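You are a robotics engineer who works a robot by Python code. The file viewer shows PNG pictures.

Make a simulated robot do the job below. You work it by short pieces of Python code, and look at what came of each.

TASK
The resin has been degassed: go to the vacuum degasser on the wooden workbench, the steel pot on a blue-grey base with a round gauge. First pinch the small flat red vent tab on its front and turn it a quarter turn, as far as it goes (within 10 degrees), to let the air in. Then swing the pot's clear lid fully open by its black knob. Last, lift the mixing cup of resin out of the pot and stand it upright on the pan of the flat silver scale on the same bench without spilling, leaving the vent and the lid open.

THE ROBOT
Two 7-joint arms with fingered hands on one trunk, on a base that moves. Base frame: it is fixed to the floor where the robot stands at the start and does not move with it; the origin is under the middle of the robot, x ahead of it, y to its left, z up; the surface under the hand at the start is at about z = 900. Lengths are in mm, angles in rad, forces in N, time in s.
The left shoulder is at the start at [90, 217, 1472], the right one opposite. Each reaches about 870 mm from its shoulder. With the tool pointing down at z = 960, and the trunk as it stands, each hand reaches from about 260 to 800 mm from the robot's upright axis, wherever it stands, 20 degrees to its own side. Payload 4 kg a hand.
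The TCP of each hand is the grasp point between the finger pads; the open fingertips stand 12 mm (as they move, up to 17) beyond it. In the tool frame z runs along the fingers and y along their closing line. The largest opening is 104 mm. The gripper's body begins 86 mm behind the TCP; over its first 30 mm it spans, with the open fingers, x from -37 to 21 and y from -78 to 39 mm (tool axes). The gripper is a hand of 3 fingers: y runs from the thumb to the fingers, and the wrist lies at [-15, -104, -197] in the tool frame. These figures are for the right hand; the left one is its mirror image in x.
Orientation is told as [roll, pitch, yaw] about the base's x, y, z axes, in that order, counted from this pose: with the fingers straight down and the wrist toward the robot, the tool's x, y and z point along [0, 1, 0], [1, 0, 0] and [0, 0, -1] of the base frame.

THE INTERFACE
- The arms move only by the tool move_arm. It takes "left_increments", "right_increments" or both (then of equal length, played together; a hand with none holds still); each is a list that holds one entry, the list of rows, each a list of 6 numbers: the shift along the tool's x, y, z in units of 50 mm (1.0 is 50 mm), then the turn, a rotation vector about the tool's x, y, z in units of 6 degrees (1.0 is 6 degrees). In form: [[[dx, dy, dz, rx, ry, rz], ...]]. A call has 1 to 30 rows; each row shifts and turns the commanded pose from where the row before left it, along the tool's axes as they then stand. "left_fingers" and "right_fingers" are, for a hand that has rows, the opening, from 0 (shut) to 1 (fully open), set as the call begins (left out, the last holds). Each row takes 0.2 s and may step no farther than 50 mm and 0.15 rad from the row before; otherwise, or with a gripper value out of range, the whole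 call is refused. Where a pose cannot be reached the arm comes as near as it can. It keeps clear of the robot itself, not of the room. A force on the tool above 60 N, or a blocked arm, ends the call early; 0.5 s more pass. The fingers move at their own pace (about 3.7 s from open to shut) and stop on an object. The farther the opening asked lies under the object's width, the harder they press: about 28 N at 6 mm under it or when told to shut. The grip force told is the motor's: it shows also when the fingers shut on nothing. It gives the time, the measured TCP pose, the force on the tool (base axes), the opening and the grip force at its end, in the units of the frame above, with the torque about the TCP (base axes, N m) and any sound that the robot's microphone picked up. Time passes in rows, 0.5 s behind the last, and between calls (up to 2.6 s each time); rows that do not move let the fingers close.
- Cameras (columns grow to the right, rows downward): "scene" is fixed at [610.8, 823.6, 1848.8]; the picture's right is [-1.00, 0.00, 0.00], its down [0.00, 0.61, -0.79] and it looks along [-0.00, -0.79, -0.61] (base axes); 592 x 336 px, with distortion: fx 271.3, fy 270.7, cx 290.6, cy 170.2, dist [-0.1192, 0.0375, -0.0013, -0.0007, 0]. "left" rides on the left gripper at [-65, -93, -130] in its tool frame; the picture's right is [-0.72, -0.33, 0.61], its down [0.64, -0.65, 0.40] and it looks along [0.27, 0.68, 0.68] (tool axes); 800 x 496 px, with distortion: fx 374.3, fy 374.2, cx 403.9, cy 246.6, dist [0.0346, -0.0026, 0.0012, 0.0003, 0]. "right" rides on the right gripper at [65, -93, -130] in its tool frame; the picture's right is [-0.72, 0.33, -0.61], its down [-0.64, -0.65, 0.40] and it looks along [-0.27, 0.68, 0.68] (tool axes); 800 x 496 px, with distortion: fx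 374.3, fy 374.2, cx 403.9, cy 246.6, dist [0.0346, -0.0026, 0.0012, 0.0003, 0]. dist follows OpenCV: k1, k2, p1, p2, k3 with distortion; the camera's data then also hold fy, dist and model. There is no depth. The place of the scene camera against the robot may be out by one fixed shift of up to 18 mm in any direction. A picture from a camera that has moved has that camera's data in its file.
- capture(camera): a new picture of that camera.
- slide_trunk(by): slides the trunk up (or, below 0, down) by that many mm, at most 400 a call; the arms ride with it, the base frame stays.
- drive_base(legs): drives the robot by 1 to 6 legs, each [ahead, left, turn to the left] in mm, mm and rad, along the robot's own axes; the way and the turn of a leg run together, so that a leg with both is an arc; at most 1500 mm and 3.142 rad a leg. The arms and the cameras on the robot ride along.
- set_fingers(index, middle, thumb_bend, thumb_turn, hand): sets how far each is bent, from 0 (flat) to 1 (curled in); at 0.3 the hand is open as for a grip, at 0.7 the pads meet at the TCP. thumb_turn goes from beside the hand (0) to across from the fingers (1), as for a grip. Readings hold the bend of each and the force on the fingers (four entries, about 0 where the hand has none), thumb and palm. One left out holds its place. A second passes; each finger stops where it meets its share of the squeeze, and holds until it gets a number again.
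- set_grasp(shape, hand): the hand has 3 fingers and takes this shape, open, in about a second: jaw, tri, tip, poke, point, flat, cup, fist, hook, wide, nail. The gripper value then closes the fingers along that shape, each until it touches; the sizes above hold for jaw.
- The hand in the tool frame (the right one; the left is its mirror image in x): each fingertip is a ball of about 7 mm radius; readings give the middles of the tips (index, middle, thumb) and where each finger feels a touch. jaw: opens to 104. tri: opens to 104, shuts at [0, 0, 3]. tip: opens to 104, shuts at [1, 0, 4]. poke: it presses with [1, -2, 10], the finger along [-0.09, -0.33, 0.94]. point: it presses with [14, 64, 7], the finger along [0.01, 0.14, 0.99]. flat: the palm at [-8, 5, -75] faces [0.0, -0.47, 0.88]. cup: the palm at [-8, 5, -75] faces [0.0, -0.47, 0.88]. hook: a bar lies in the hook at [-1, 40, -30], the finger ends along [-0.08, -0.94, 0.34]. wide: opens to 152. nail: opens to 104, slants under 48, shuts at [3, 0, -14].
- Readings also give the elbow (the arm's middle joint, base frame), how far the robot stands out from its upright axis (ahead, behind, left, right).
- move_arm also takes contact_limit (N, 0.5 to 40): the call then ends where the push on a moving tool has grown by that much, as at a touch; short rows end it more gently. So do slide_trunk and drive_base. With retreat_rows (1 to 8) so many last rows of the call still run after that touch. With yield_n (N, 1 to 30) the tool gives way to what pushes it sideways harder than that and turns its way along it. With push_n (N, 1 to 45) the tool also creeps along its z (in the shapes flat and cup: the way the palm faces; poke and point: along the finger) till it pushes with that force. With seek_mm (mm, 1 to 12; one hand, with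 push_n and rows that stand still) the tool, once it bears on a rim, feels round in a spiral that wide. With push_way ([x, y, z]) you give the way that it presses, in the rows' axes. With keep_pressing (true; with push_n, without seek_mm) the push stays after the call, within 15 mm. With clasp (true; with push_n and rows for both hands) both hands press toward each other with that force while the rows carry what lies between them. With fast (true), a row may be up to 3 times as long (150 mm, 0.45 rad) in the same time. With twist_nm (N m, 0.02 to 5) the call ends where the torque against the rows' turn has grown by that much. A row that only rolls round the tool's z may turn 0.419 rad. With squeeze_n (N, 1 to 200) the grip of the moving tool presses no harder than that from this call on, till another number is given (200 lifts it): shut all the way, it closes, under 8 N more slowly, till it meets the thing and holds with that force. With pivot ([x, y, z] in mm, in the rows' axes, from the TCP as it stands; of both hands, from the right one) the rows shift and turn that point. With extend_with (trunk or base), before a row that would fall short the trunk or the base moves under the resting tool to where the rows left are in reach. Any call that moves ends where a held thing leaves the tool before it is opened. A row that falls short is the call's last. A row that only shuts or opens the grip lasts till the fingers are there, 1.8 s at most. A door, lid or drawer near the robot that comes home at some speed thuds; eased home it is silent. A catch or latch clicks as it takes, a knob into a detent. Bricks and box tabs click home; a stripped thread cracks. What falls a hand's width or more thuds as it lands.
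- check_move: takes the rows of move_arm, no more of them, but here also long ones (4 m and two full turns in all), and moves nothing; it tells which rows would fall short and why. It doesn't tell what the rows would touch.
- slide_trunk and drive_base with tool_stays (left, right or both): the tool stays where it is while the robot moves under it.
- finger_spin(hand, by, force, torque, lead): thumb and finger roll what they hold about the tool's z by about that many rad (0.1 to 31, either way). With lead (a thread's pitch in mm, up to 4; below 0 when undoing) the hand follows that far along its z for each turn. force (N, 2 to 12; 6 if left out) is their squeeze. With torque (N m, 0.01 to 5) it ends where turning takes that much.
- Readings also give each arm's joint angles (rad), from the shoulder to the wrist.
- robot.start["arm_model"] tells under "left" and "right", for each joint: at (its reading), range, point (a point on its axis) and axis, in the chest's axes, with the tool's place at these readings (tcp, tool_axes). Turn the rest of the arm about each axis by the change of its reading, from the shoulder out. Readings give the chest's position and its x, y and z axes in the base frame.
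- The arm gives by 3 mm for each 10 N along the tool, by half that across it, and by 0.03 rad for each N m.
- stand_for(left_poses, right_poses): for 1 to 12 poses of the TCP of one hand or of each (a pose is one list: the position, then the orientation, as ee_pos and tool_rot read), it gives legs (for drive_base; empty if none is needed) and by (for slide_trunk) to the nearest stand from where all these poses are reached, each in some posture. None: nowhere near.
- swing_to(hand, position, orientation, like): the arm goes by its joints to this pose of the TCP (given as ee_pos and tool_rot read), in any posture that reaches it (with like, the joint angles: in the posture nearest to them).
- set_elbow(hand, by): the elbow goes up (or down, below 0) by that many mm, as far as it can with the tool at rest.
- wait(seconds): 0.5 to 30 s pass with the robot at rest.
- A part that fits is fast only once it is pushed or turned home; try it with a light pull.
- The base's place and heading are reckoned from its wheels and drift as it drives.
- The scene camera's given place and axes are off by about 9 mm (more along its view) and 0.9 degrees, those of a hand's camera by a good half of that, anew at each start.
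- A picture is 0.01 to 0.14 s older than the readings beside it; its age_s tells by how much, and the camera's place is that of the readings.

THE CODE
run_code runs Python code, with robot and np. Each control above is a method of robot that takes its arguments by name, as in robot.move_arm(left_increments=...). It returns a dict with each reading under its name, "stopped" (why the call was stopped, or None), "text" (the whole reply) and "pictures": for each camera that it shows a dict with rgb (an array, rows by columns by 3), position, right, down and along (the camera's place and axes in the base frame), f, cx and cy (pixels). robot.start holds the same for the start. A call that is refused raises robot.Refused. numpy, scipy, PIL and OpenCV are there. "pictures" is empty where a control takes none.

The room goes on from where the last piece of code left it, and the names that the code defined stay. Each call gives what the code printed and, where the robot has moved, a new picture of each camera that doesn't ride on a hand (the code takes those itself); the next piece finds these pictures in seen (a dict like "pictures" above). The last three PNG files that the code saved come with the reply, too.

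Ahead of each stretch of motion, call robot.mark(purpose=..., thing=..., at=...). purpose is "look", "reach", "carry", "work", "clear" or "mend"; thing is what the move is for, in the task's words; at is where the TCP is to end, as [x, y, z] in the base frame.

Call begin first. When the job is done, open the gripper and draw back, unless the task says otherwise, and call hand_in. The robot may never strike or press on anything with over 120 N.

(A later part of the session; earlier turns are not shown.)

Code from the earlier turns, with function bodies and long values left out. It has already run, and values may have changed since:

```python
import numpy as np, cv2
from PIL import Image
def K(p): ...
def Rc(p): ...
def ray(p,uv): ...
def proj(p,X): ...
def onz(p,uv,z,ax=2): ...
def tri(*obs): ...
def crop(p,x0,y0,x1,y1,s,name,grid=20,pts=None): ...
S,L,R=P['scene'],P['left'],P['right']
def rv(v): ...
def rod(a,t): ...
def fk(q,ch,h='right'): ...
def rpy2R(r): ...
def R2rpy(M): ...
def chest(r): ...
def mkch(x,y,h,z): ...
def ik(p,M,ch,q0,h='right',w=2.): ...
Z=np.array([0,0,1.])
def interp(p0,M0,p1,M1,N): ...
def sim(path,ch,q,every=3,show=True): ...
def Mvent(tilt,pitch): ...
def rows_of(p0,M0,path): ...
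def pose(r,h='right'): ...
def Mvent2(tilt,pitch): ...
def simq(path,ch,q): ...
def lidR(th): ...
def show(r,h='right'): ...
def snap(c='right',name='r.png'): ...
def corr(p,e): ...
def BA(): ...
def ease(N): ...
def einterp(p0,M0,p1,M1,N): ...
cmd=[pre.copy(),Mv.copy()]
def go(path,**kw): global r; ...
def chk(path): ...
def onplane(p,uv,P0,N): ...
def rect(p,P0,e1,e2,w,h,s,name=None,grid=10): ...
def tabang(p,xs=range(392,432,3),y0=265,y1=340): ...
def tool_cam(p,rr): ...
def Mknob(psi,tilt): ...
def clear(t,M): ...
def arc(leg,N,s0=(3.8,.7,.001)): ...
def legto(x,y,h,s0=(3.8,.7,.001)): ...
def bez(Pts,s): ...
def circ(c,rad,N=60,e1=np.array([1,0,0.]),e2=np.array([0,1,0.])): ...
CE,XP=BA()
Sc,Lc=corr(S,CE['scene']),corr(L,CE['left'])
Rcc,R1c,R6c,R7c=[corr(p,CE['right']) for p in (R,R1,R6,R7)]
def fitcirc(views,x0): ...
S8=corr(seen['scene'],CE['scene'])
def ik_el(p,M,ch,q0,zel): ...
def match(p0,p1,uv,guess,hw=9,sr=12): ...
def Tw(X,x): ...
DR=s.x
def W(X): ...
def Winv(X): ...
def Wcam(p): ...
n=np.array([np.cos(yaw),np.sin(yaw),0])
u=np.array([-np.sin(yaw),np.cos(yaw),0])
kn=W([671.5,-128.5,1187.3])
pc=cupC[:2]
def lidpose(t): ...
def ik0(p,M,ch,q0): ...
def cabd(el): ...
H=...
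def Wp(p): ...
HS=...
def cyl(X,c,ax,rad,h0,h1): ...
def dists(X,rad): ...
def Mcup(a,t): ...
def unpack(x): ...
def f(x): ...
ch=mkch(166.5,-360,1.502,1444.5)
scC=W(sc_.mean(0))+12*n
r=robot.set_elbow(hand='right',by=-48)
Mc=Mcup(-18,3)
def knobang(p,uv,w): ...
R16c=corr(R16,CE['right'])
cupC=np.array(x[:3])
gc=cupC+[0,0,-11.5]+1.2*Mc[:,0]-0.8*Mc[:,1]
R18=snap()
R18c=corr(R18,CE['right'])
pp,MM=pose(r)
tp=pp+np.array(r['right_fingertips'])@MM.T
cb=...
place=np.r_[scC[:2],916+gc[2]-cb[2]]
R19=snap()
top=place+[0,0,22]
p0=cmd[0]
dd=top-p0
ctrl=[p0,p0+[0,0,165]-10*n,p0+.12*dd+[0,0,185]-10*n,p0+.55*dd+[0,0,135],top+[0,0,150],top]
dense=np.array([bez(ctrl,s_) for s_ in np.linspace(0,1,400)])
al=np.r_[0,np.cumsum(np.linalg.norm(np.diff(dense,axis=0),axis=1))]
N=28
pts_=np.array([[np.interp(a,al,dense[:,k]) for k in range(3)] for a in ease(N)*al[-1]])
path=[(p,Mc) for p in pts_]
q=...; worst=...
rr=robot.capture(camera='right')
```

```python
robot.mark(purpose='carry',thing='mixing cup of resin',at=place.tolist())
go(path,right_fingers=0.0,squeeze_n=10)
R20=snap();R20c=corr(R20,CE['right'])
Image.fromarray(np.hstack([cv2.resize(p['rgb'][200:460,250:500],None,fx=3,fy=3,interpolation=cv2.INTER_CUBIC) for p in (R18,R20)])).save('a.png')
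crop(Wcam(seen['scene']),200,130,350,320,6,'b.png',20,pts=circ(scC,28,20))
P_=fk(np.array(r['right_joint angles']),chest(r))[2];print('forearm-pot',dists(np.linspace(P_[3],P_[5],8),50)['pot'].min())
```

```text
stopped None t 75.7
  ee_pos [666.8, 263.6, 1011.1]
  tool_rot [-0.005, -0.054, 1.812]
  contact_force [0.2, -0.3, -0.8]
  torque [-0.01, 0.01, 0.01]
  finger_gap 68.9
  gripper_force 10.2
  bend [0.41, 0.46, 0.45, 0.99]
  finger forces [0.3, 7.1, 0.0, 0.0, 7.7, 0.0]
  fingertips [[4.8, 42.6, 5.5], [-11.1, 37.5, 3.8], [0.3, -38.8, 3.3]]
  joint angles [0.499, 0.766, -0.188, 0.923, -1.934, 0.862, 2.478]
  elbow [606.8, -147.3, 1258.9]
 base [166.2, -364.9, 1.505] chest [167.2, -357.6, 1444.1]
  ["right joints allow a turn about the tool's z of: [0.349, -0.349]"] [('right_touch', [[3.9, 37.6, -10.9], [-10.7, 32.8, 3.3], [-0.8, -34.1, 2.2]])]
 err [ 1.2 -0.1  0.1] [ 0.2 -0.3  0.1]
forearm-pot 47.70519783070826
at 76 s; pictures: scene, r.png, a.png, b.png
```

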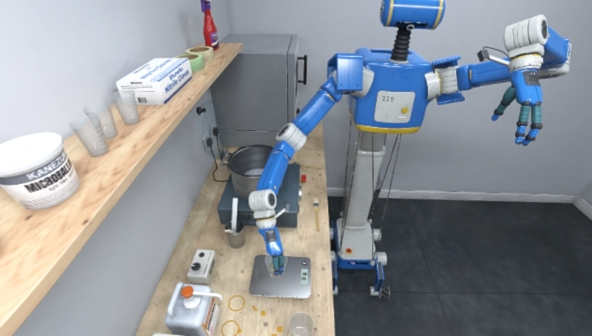

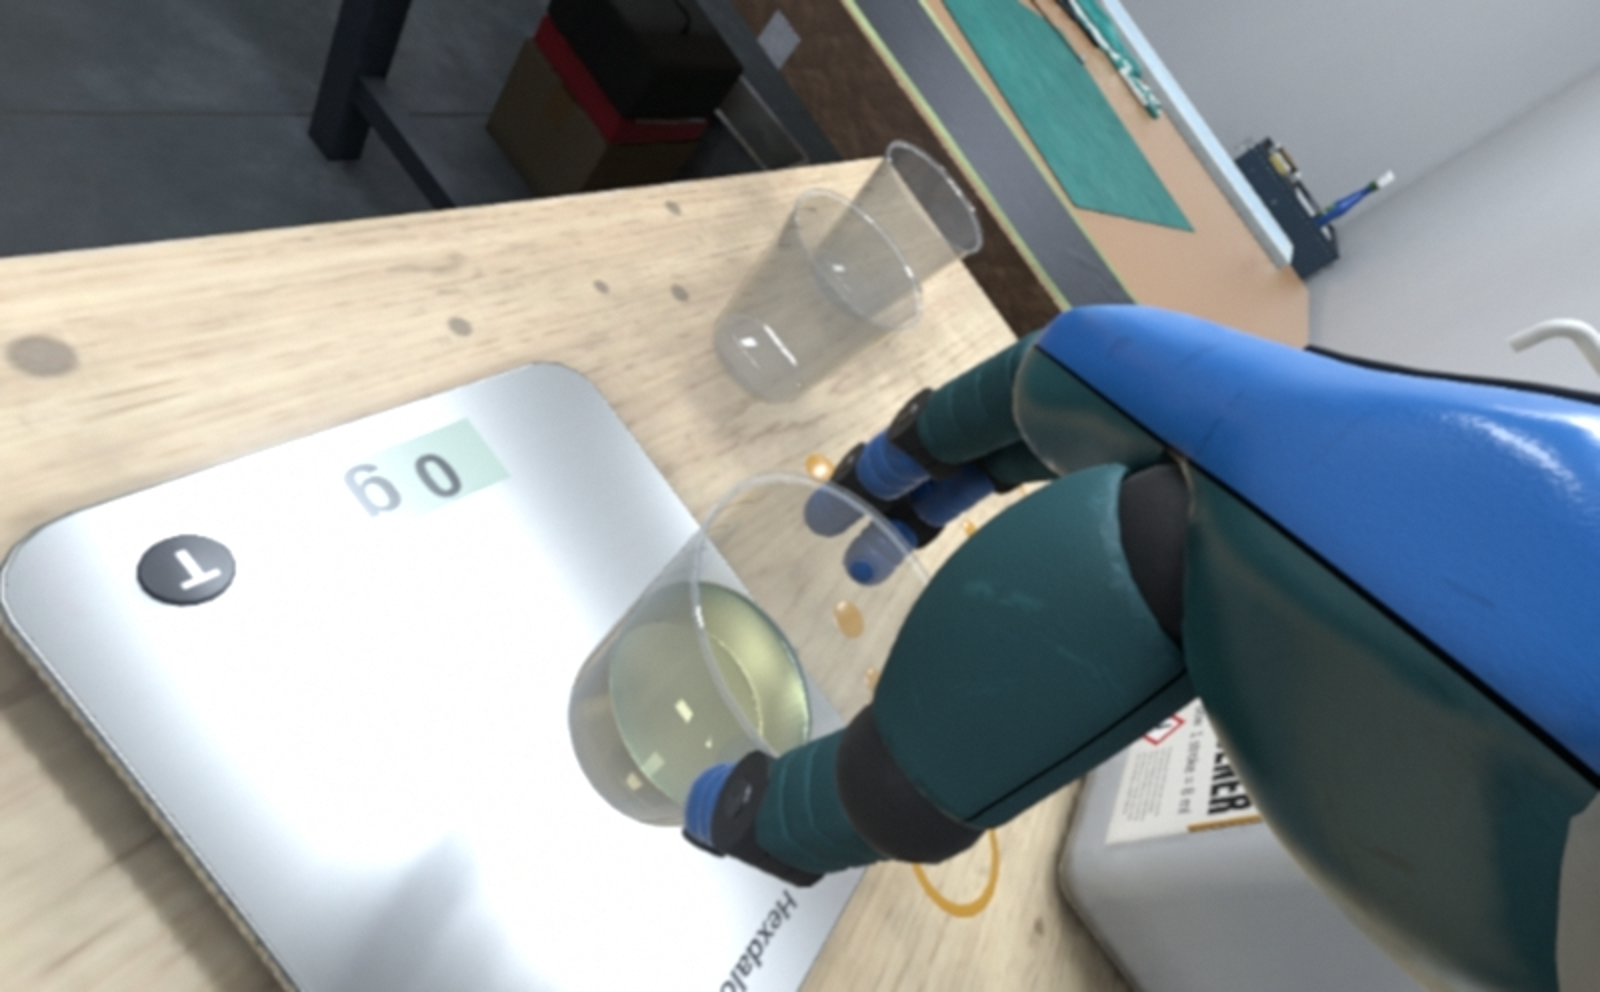

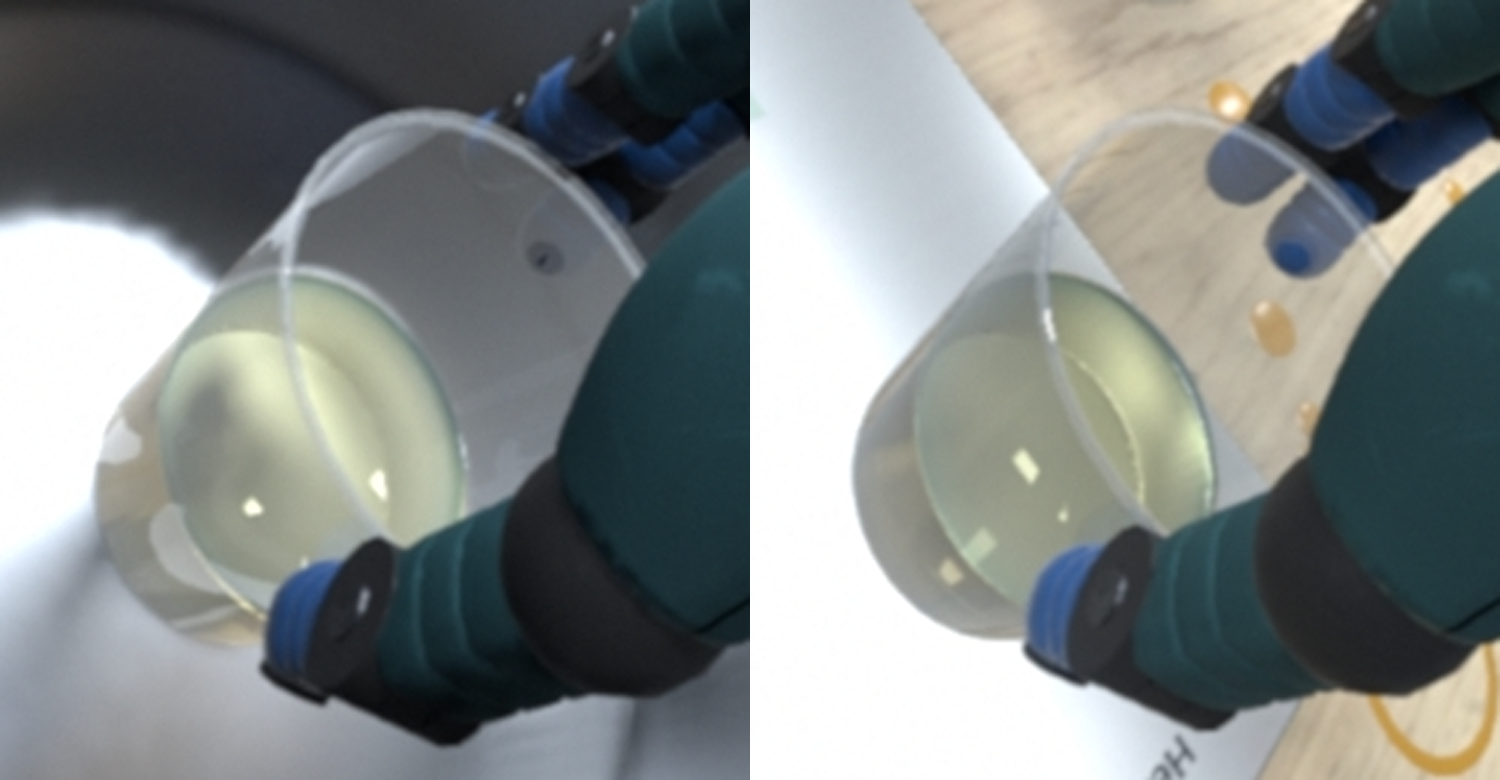

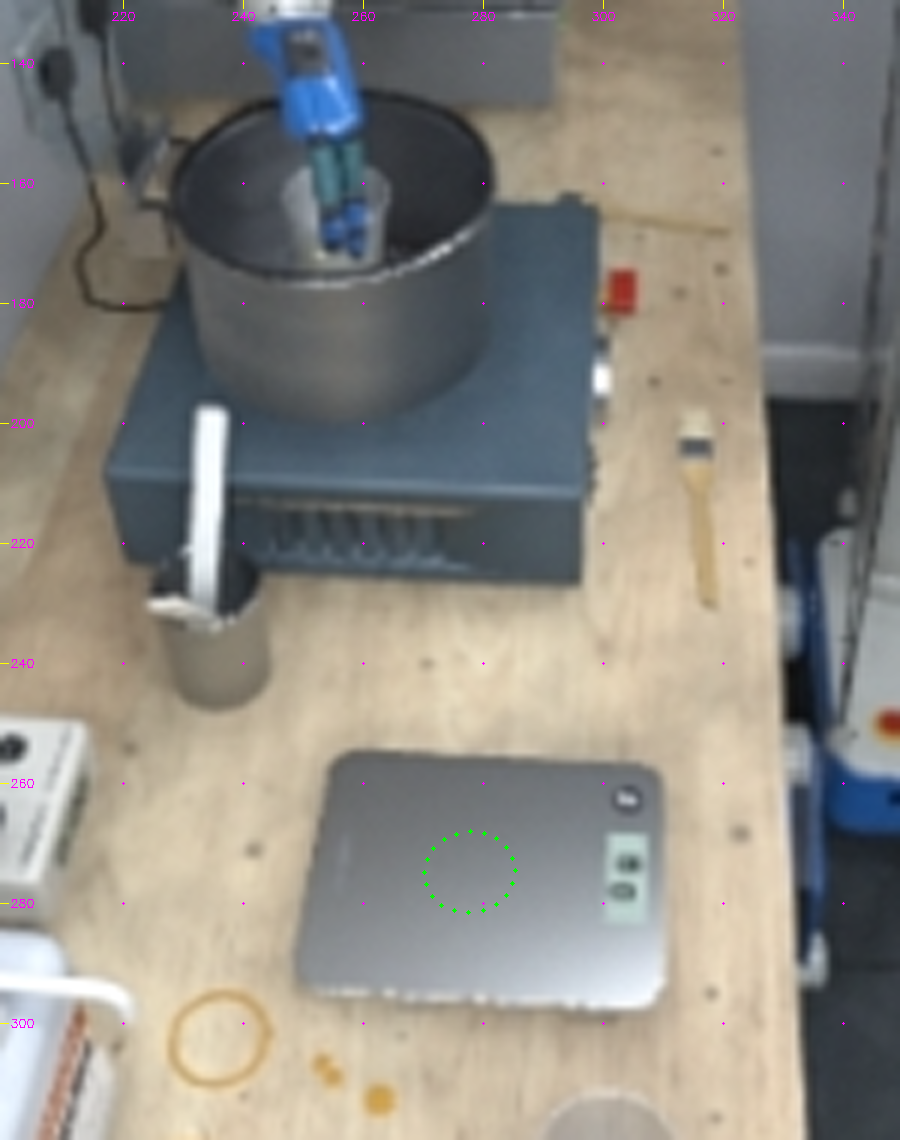

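```python
print('tare',tri((R20c,(93,284.5)),(R16c,(324.3,143.3)),(Wp(Lc),(621.3,480))))
go([(top-Z*h,Mc) for h in (3,7,11,14,16,17.5,19,20.5,22,23.5,25,26.5,28)],contact_limit=2.0)
R21=snap()
```

```text
tare (array([564.6, 214. , 917.2]), [1.1, 0.5, 1.4])
stopped stopped in row 13 (right hand): the force on the tool changed by as much as was asked; the commanded pose now lies on the row's line, as far along as the tool got t 78.8
  ee_pos [669.6, 263.3, 986.1]
  tool_rot [-0.005, -0.054, 1.812]
  contact_force [0.4, 0.3, 1.2]
  torque [0.02, -0.02, 0.05]
  finger_gap 69.3
  gripper_force 9.5
  bend [0.41, 0.47, 0.45, 0.99]
  finger forces [0.2, 7.3, 0.0, 0.0, 8.0, 0.0]
  fingertips [[4.8, 42.6, 5.5], [-10.4, 37.3, 4.3], [0.3, -38.8, 3.3]]
  joint angles [0.52, 0.728, -0.19, 0.824, -1.906, 0.82, 2.393]
  elbow [596.8, -141.7, 1259.1]
 base [166.2, -364.9, 1.505] chest [166.9, -358.0, 1444.1]
  ["right joints allow a turn about the tool's z of: [0.349, -0.349]", "stopped in row 13 (right hand): the force on the tool changed by as much as was asked; the commanded pose now lies on the row's line, as far along as the tool got"] [('right_touch', [None, [-9.7, 33.0, 2.9], [0.3, -33.6, 2.7]])]
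 err [ 4.  -0.4  3.1] [ 0.2 -0.3  0.1]
at 79 s; pictures: scene, r.png
```

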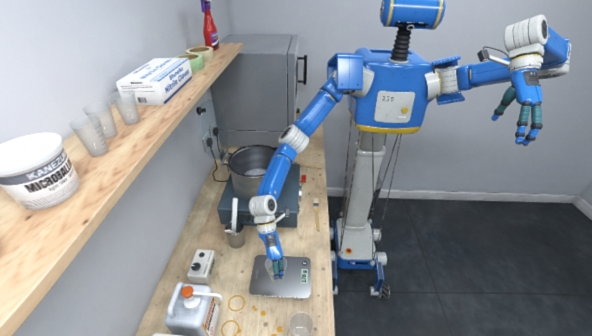

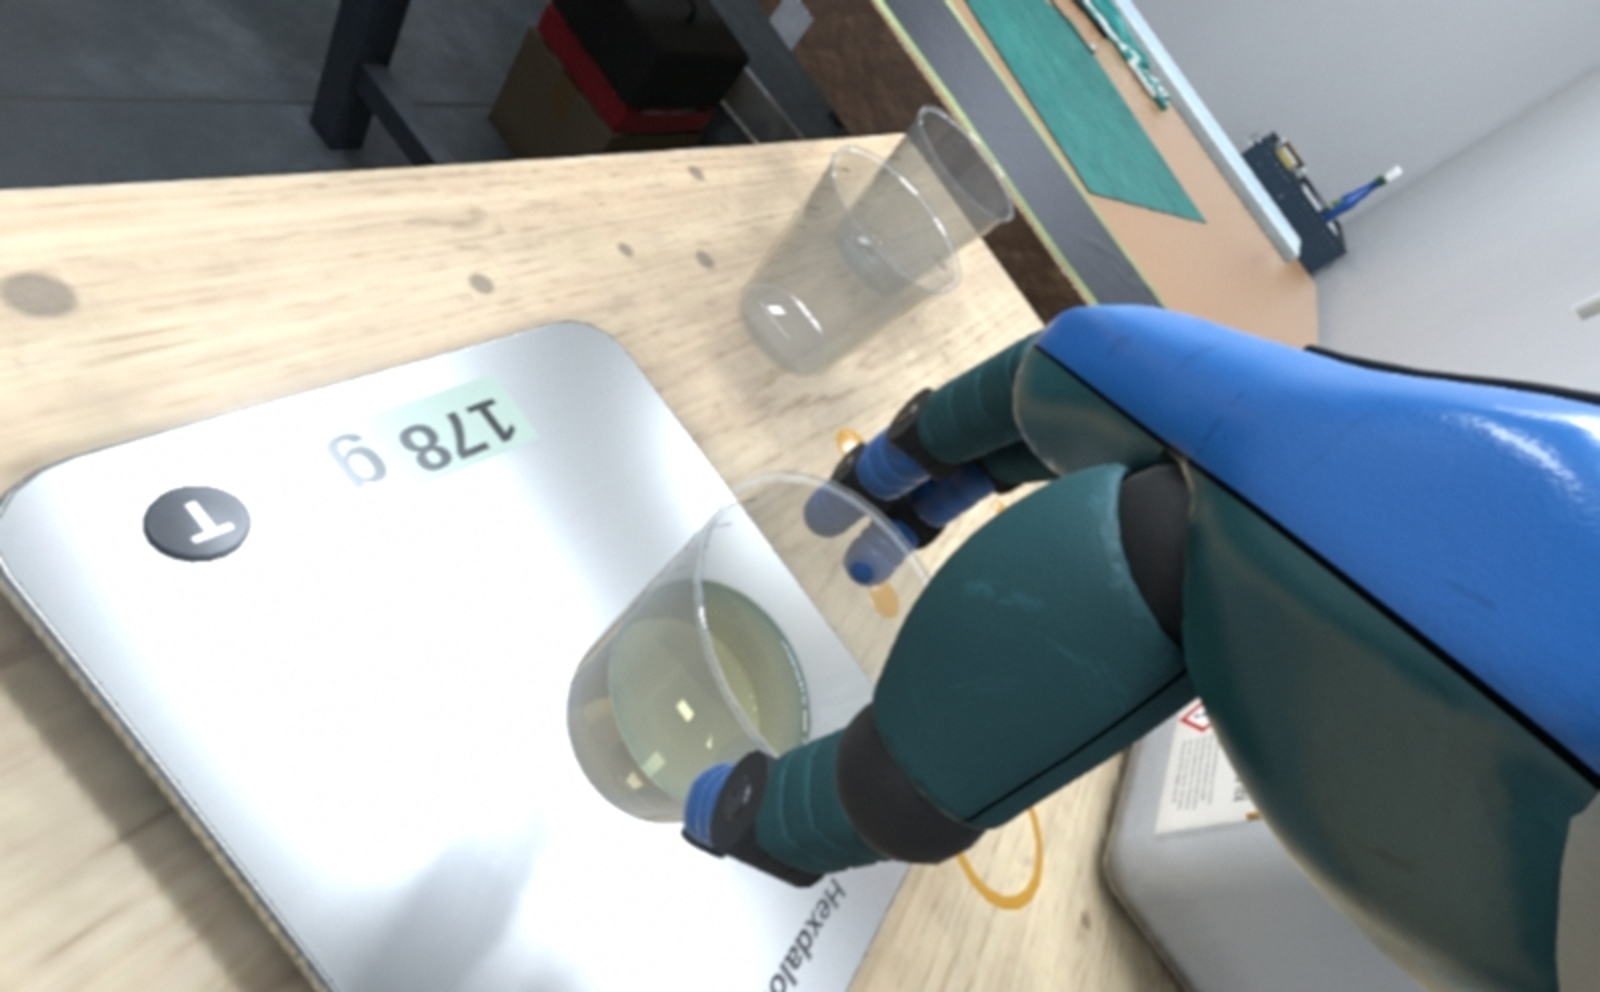

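```python
p0=cmd[0].copy();M0=cmd[1].copy();end=np.array([630,205,1170.])
path=[(p0,M0)]*7+[(bez([p0,p0+[0,0,70],p0+[0,0,130],end],s_),M0) for s_ in ease(12)]
t=robot.check_move(right_increments=[rows_of(*cmd,path)])['text'];print(t)
if t.startswith('every'):
    robot.mark(purpose='clear',thing='mixing cup of resin',at=end.tolist())
    go(path,right_fingers=1.0)
    R22=snap();R22c=corr(R22,CE['right'])
    S22=robot.capture(camera='scene')['pictures']['scene']
    kp=[H+lidR(100)@(np.r_[kn[:2],1189]-H)]
    Image.fromarray(np.hstack([cv2.resize(p['rgb'][80:336,160:340],None,fx=4,fy=4,interpolation=cv2.INTER_CUBIC) for p in (S,S22)])).save('a.png')
    crop(Wcam(S22),180,90,320,200,8,'b.png',20,pts=kp)
```

```text
every row is in reach
right fingertips at the last pose, as now bent (base frame): [[613.0, 246.0, 1166.0], [630.0, 244.0, 1168.0], [637.0, 167.0, 1165.0]]
stopped None t 84.7
  ee_pos [627.9, 204.2, 1170.9]
  tool_rot [-0.005, -0.054, 1.81]
  contact_force [-0.1, -0.7, 0.5]
  torque [-0.01, 0.02, 0.03]
  finger_gap 96.7
  gripper_force 0.0
  bend [0.3, 0.3, 0.34, 0.97]
  finger forces [0.1, 0.1, 0.0, 0.0, 0.0, 0.0]
  fingertips [[5.2, 57.8, 3.4], [-11.1, 58.7, 3.6], [-0.2, -60.8, 0.8]]
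  joint angles [0.302, 1.051, -0.08, 1.609, -1.963, 1.112, 2.986]
  elbow [671.0, -220.1, 1302.4]
 base [166.2, -364.9, 1.505] chest [166.7, -358.8, 1445.4]
  ["right joints allow a turn about the tool's z of: [0.0, -1.92]"] []
 err [-2.1 -0.8  0.9] [ 0.   0.  -0.1]
at 85 s; pictures: scene, r.png, a.png, b.png
```

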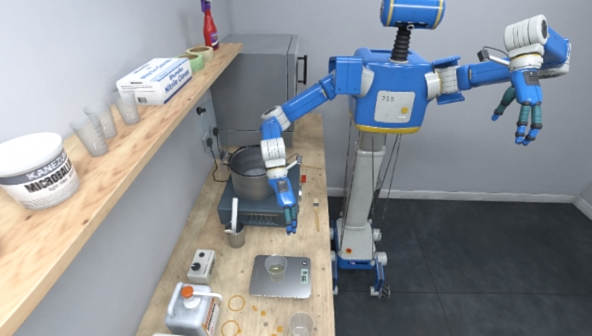

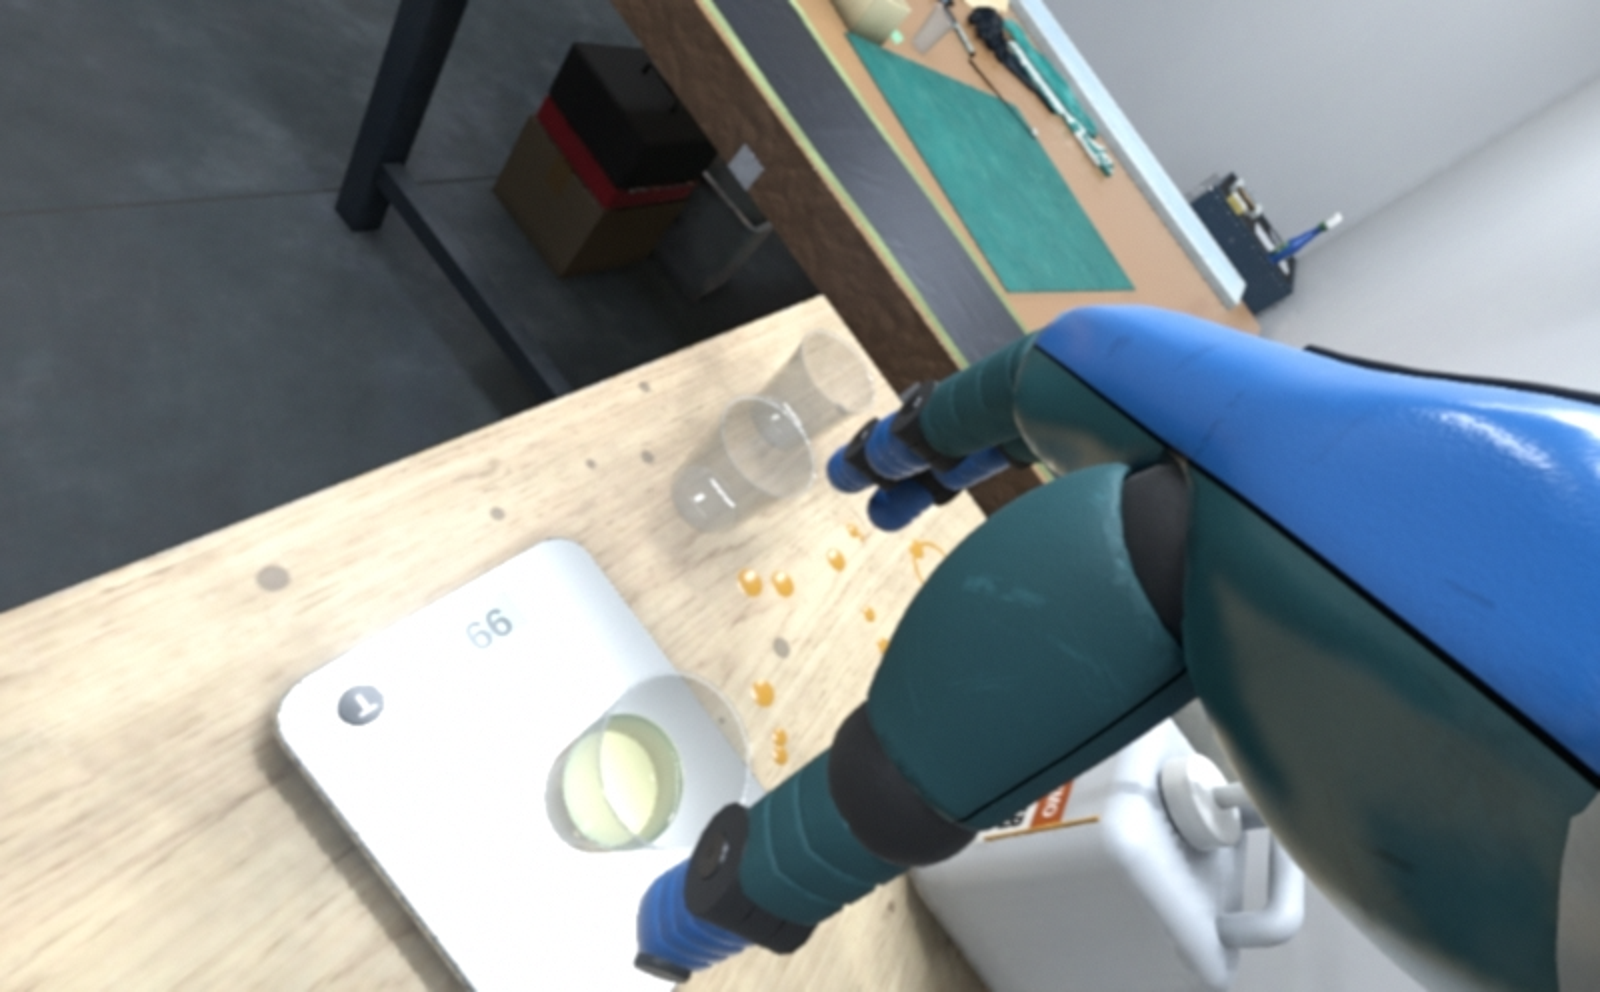

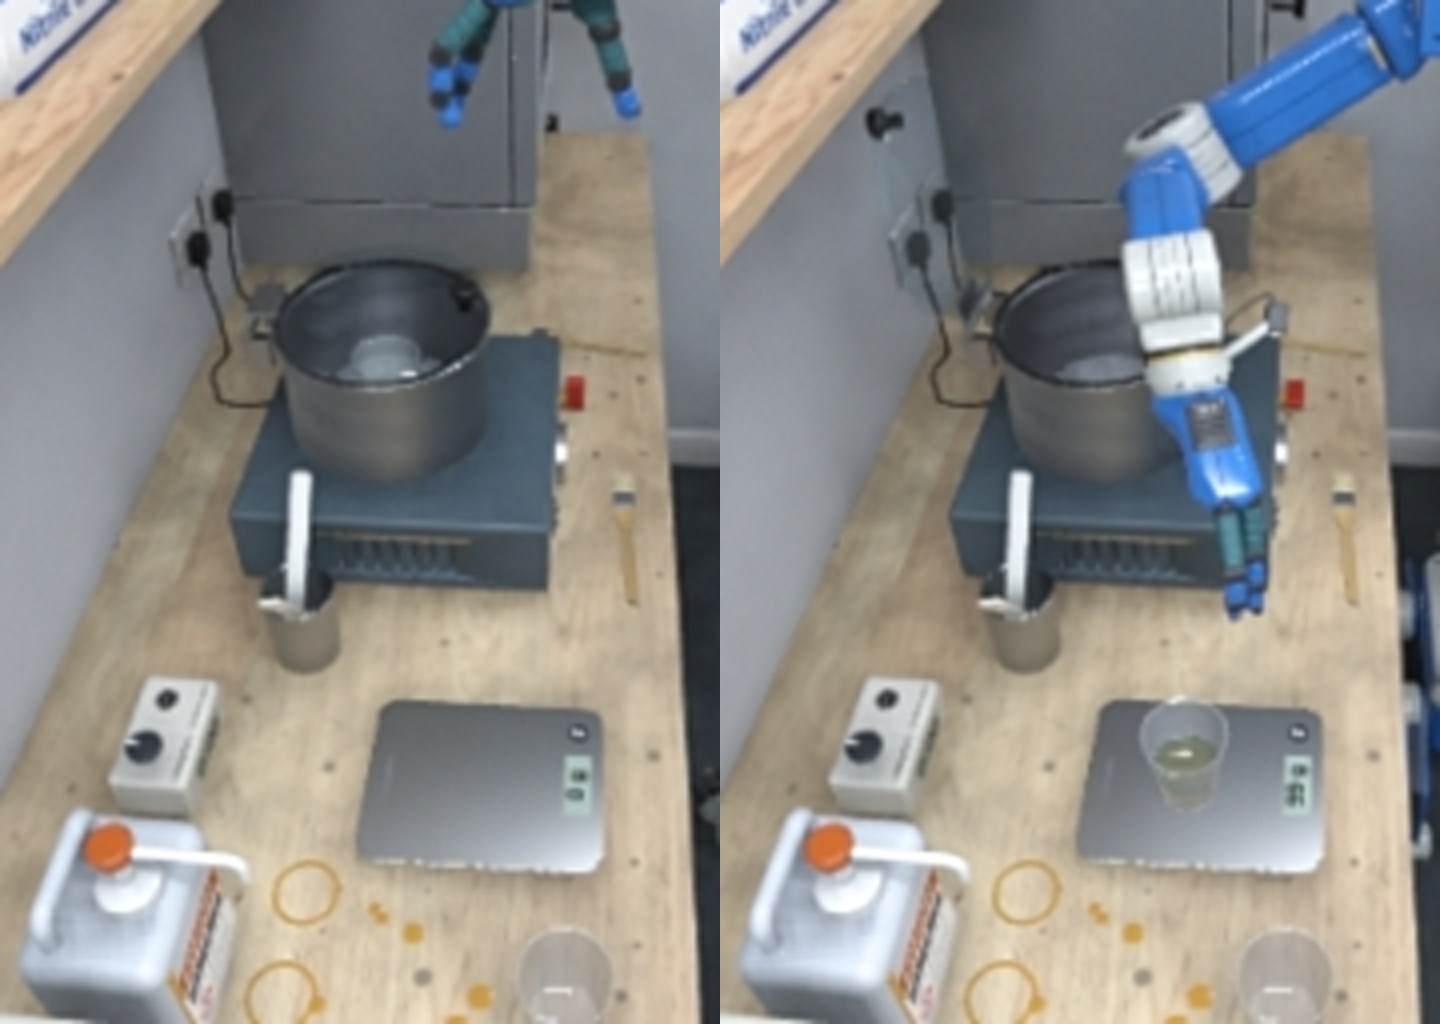

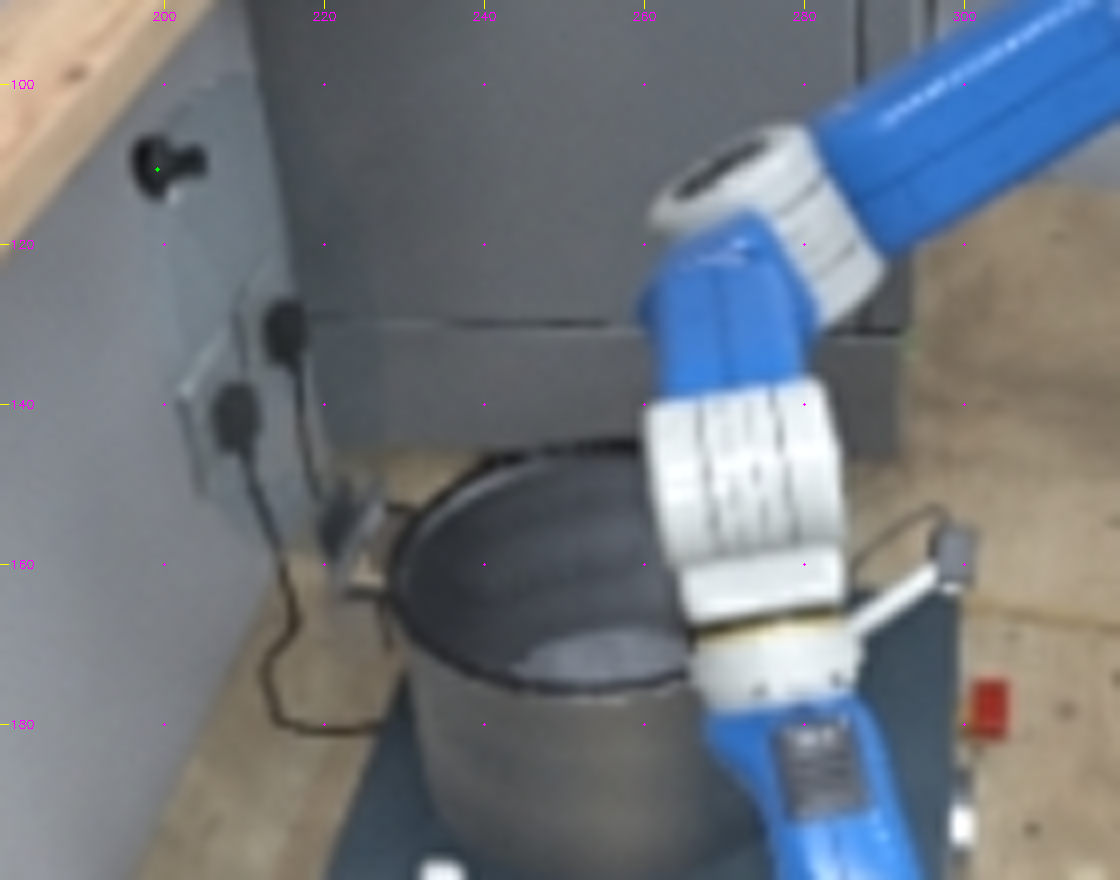

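```python
n0=rv([0,0,-DR[3]])@n;u0=rv([0,0,-DR[3]])@u
rect(R6c,np.array([558,-232,956.]),-u0,-Z,120,120,6,'a.png')
Image.fromarray(np.hstack([cv2.resize(p['rgb'][165:192,292:316],None,fx=16,fy=16,interpolation=cv2.INTER_CUBIC) for p in (S,S8,S22)])).save('b.png')
```

```text
at 85 s; pictures: a.png, b.png
```

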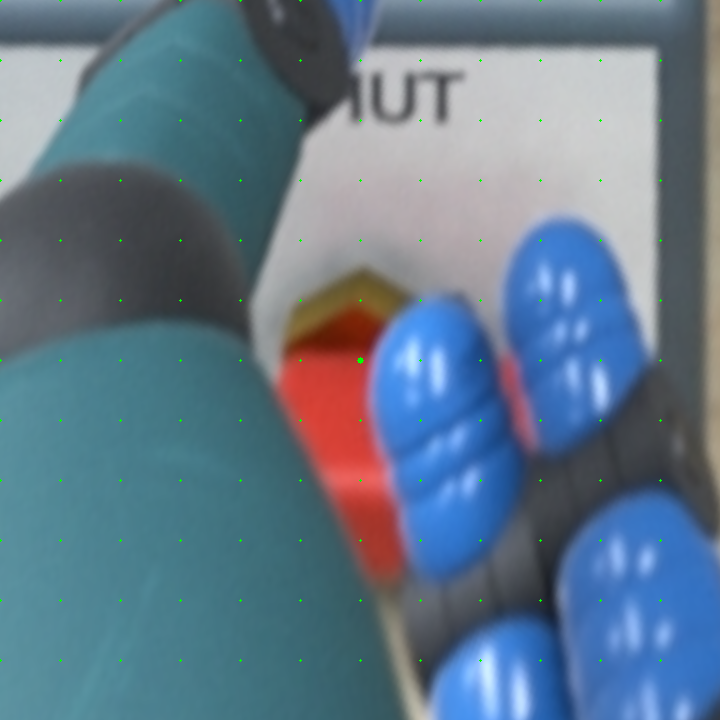

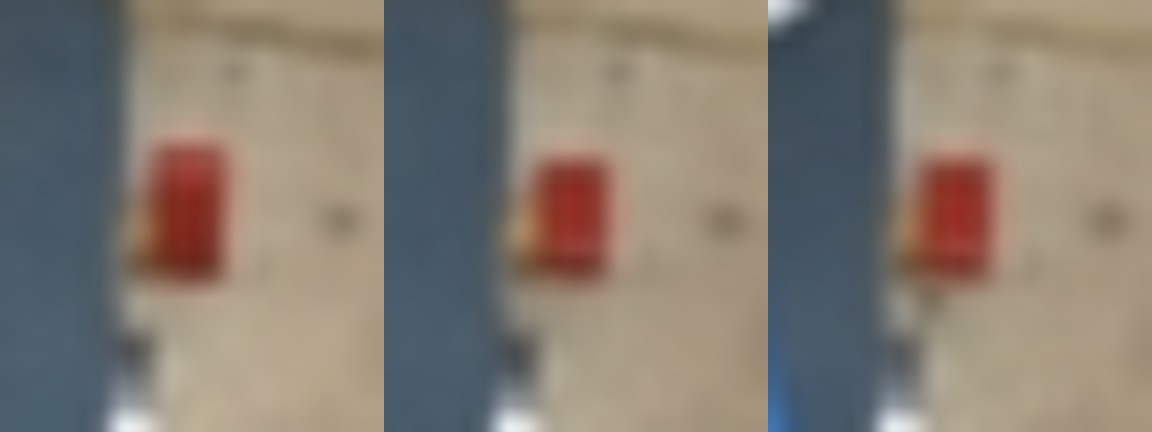

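Request:
hand_in()

```text
Handed in.
```

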